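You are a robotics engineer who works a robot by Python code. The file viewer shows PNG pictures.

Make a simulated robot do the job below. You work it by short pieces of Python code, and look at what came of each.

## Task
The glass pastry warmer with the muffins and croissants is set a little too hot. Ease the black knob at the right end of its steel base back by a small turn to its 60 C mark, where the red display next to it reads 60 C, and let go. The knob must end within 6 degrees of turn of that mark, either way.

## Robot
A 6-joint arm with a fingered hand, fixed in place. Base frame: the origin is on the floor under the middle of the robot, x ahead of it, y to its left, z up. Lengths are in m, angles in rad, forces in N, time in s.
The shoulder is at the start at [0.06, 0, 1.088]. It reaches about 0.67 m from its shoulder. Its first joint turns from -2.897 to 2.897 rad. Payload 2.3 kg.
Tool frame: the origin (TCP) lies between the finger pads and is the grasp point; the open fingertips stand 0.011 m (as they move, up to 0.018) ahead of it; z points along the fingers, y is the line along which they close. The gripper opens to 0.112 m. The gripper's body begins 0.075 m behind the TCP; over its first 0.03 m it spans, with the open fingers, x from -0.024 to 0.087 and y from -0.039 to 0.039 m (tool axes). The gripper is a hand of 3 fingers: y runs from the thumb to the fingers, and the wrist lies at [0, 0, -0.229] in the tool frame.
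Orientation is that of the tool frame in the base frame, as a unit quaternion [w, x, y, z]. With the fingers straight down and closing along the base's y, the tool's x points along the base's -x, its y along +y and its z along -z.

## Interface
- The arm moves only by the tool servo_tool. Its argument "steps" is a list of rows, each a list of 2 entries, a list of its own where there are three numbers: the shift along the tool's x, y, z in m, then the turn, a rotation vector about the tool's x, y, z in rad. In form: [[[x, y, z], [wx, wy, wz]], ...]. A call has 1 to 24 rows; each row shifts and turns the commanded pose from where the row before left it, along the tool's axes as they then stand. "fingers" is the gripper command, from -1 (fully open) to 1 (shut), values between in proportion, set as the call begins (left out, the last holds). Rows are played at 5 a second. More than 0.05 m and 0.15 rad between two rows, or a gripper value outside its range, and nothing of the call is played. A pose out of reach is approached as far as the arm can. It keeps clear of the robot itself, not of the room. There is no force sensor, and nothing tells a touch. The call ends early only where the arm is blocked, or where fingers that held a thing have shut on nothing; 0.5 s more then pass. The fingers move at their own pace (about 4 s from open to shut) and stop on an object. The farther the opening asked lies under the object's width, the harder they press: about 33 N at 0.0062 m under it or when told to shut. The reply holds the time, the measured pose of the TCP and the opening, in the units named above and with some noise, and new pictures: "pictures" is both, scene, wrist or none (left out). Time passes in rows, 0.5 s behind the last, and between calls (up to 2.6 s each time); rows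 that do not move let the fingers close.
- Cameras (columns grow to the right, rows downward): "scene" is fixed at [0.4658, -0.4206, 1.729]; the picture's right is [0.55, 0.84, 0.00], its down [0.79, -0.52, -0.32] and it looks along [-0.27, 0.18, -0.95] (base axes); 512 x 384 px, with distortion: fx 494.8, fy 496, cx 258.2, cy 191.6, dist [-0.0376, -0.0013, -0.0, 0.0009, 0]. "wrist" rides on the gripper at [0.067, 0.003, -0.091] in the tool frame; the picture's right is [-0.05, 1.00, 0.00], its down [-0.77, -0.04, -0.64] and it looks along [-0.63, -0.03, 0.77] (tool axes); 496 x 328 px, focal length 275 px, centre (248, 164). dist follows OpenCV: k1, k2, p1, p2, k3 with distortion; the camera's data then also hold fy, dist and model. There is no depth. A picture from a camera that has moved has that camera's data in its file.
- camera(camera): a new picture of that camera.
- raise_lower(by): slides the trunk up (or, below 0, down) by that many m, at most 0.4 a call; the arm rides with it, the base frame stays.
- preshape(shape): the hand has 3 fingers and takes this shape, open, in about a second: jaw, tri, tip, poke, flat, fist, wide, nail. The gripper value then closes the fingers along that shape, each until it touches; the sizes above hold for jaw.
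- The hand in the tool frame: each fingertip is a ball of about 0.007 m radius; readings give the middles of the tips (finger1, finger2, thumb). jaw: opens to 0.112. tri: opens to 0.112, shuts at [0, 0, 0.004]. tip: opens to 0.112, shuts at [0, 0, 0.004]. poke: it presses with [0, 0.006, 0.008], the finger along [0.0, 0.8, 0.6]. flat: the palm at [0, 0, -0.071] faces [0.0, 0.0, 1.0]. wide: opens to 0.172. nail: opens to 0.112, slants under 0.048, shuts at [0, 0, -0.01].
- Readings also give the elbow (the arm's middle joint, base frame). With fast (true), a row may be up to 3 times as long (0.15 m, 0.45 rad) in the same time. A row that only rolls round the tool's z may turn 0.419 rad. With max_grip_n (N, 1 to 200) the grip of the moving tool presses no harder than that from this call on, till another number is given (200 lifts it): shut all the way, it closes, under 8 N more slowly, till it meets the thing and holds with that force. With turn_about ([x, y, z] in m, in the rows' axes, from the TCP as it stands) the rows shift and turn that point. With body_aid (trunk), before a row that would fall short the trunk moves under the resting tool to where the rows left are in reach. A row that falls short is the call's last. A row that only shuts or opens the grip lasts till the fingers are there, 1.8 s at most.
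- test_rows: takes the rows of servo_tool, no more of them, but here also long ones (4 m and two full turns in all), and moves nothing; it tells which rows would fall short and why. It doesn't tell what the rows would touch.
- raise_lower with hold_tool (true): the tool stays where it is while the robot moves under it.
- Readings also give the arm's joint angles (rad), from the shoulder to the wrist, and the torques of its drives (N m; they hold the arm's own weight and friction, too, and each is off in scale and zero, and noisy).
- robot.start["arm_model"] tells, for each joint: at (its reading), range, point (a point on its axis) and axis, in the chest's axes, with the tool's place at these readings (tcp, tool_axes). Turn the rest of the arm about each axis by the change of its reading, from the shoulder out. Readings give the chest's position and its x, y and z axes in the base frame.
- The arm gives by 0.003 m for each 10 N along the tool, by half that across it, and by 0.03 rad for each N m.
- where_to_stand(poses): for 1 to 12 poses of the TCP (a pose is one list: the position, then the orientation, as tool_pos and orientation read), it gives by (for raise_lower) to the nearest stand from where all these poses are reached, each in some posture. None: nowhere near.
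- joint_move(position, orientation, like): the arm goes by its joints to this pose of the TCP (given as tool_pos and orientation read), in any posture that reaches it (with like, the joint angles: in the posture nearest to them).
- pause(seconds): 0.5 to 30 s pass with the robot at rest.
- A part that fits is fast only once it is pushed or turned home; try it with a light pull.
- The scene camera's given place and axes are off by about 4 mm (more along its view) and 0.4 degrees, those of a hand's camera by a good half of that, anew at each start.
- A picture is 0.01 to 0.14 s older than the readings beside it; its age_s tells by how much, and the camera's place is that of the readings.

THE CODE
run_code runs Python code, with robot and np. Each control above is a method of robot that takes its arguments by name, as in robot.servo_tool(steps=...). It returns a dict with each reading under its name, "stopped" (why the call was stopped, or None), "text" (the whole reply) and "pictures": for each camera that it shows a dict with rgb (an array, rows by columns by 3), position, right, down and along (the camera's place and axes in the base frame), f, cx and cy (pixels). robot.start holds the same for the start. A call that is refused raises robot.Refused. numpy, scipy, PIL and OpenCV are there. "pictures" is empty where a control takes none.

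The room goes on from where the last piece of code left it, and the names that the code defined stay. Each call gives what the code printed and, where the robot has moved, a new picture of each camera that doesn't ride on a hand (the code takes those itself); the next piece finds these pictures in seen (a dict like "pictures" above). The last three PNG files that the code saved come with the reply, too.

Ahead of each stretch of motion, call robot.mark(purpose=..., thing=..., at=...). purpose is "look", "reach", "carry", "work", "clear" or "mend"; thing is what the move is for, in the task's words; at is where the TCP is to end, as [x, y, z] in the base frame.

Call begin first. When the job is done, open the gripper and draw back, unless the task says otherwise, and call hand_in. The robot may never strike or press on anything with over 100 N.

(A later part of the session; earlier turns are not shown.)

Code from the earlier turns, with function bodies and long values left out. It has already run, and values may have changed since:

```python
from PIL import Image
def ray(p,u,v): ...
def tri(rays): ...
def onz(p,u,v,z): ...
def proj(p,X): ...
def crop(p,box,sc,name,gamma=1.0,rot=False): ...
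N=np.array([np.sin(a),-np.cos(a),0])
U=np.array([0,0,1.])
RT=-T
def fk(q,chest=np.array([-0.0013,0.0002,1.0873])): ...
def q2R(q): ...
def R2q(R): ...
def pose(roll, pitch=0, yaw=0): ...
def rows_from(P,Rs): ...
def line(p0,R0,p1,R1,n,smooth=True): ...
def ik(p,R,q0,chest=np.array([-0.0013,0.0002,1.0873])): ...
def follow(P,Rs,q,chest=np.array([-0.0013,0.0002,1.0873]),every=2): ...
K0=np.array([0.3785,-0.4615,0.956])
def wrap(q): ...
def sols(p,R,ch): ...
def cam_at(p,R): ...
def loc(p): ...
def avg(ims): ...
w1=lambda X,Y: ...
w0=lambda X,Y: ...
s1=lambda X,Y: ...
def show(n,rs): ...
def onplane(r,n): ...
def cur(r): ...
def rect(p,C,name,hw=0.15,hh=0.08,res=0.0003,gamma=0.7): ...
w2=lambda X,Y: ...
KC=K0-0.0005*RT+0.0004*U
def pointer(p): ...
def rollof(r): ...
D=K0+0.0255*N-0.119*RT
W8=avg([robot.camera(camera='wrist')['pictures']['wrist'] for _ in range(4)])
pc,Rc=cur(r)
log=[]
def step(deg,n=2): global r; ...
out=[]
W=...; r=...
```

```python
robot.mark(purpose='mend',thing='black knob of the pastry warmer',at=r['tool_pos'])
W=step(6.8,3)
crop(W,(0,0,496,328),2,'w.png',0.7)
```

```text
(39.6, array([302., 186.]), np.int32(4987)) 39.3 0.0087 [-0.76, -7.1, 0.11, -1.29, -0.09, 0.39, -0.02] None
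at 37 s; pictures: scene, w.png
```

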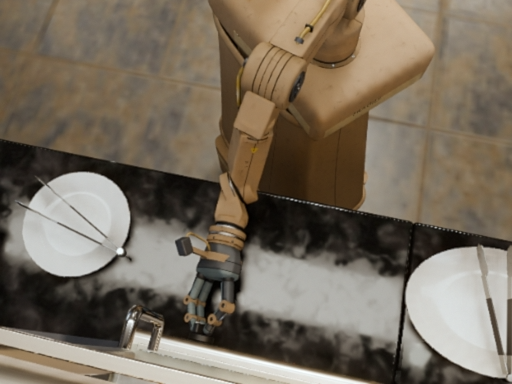

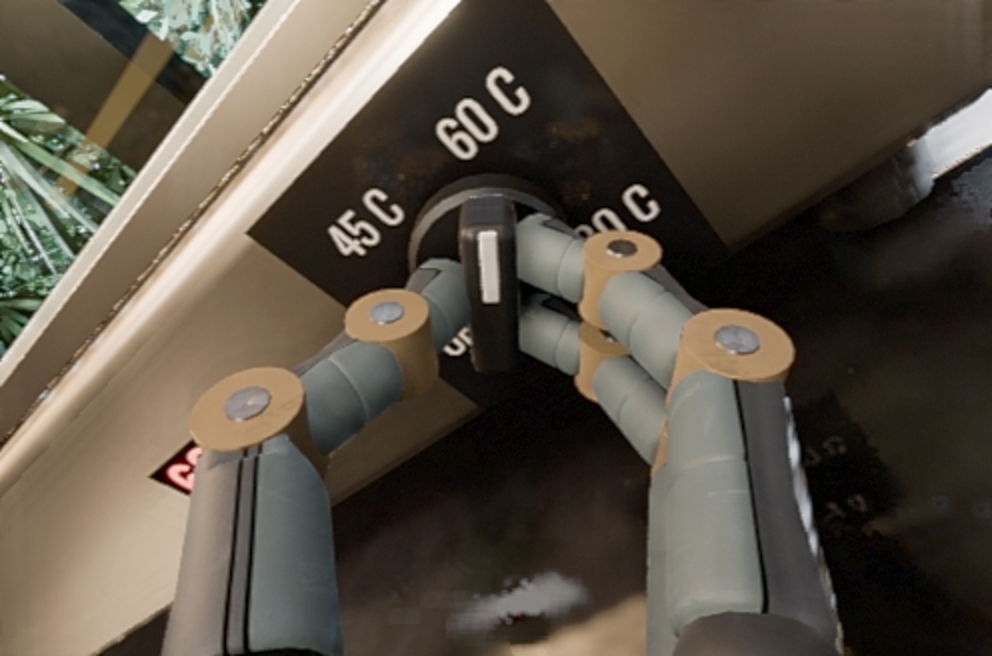

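```python
pc,Rc=cur(r)
pe=pc-0.13*N+0.015*U
c=cam_at(pe,Rc);print([(2*proj(c,D+x*RT)).round() for x in(-0.025,0,0.025)],2*proj(c,KC))
P=[pc]+[pc-d*N+u*U for d,u in [(0.006,0),(0.016,0),(0.03,0.001),(0.046,0.003),(0.062,0.005),(0.078,0.008),(0.093,0.010),(0.106,0.012),(0.117,0.0135),(0.125,0.0145),(0.13,0.015)]]
rows=rows_from(P,[Rc]*len(P));tr=robot.test_rows(steps=rows);print(tr['text'])
if 'would fall short' not in tr['text']:
    robot.mark(purpose='clear',thing='black knob of the pastry warmer',at=pe.tolist())
    r=robot.servo_tool(steps=[[[0,0,0],[0,0,0]]],fingers=0.66);print(r['width'])
    if r['width']>0.014:
        r=robot.servo_tool(steps=rows,fingers=-1);print(r['text'])
W9=avg([robot.camera(camera='wrist')['pictures']['wrist'] for _ in range(3)]);crop(W9,(0,0,496,328),2,'w.png',0.7);print(pointer(W9));rect(W9,K0+0.0255*N-0.05*RT,'a.png',0.11,0.05,0.00022)
```

```text
[array([312., 289.]), array([341., 263.]), array([372., 235.])] [512.60762785 127.57516543]
every row is in reach
fingertips at the last pose, as now bent (base frame): [[0.28, -0.384, 0.971], [0.289, -0.376, 0.956], [0.295, -0.368, 0.976]]
0.0189
t: 40.9
tool_pos: [0.2869, -0.37, 0.9716]
orientation: [0.038, 0.522, -0.477, 0.706]
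width: 0.1118
shape: jaw
fingertips: [[0.01, 0.0636, 0.0036], [-0.0103, 0.0627, 0.0052], [0.0001, -0.0641, 0.0039]]
joint angles: [1.258, 1.012, 0.0, 2.229, 1.993, 2.039, -1.614]
joint torques: [0.09, -5.75, 0.09, -0.49, -0.06, 0.39, -0.05]
elbow: [0.125, -0.2003, 1.1816]
joints allow a turn about the tool's z of: [4.538, -1.396]
trunk travel left (down, up): [-0.443, 0.147]
chest position: [-0.001, -0.0009, 1.0889]
chest axes: [[1.0, 0.0, 0.0009], [0.0, 1.0, -0.0001], [-0.0009, 0.0001, 1.0]]
(39.8, array([306., 171.]), np.int32(5692))
at 41 s; pictures: scene, w.png, a.png
```

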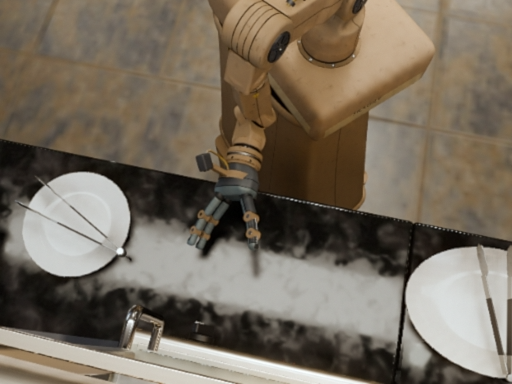

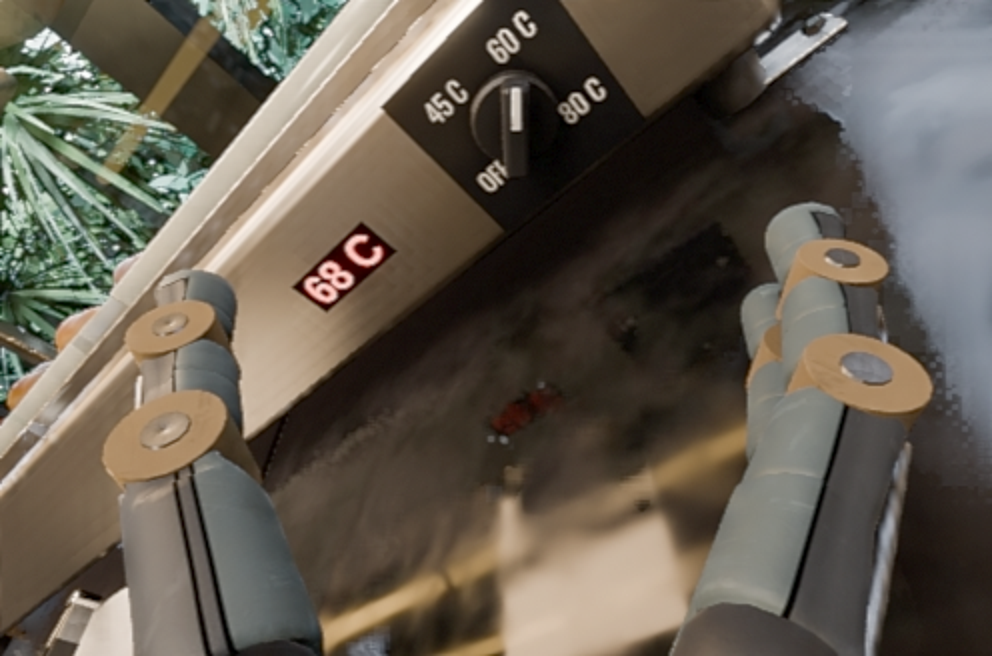

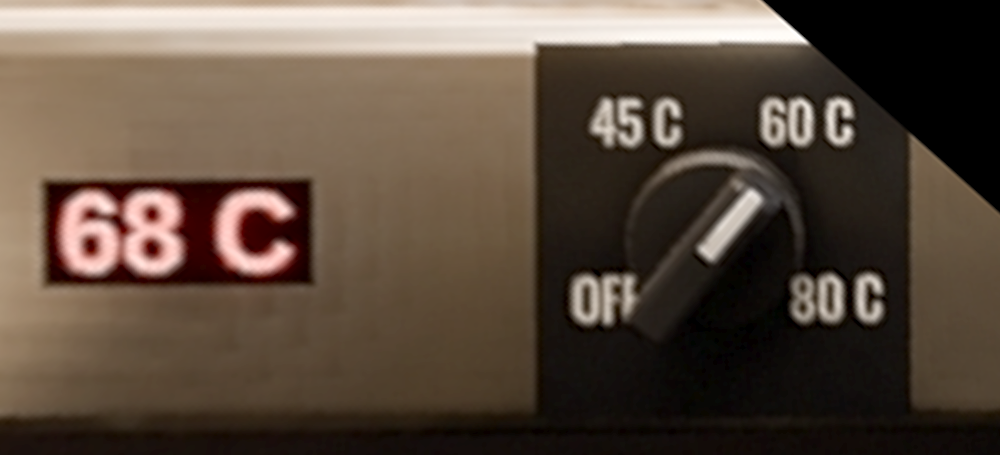

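```python
out=[]
for i in range(3):
    r=robot.pause(seconds=30.0)
    W=robot.camera(camera='wrist')['pictures']['wrist'];out.append(rect(W,K0+0.0255*N-0.05*RT,None,0.11,0.04,0.0003));print(r['t'],pointer(W),r['stopped'])
Image.fromarray(np.vstack(out)).save('a.png')
```

```text
70.9 (38.7, array([305., 171.]), np.int32(5616)) None
100.9 (39.0, array([305., 171.]), np.int32(5685)) None
130.9 (39.0, array([305., 171.]), np.int32(5677)) None
at 131 s; pictures: scene, a.png
```

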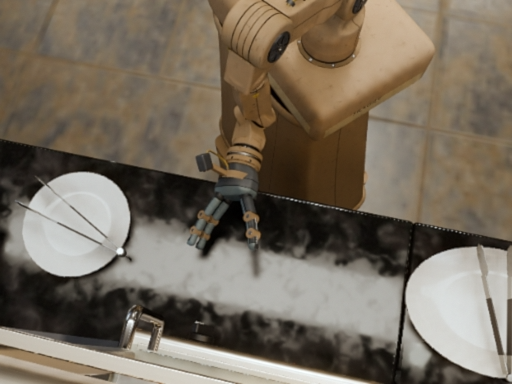

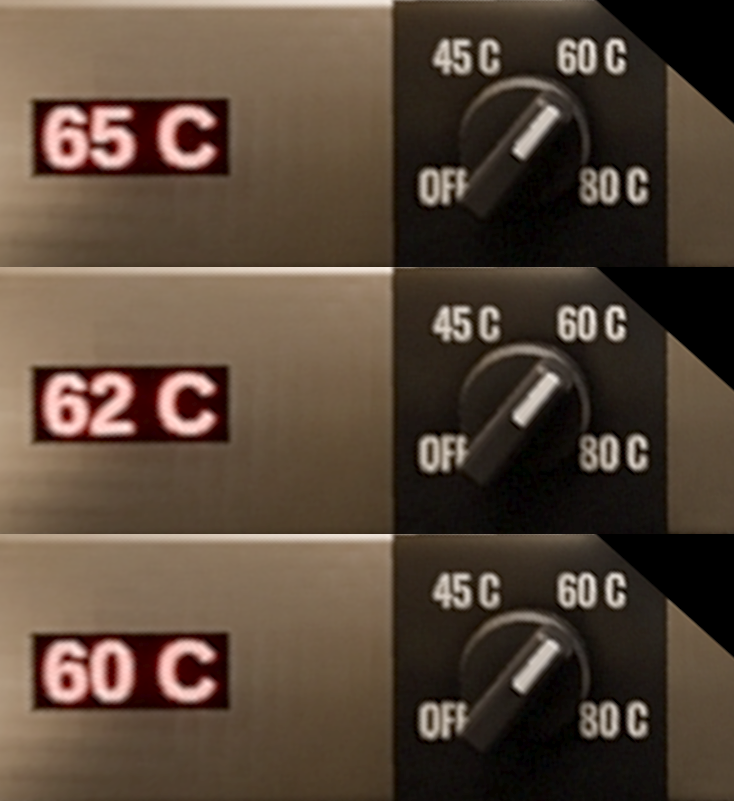

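```python
r=robot.pause(seconds=30.0)
W=robot.camera(camera='wrist')['pictures']['wrist'];rect(W,K0+0.0255*N-0.05*RT,'a.png',0.11,0.04,0.0003);print(r['t'],pointer(W))
```

```text
160.9 (39.0, array([305., 171.]), np.int32(5535))
at 161 s; pictures: scene, a.png
```

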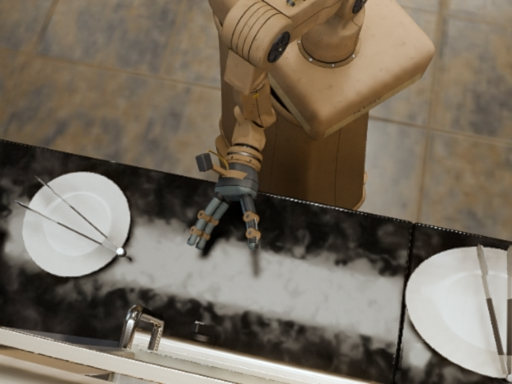

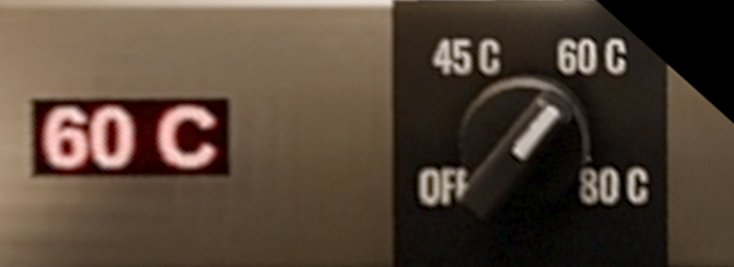

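Request:
hand_in()

```text
Handed in.
```

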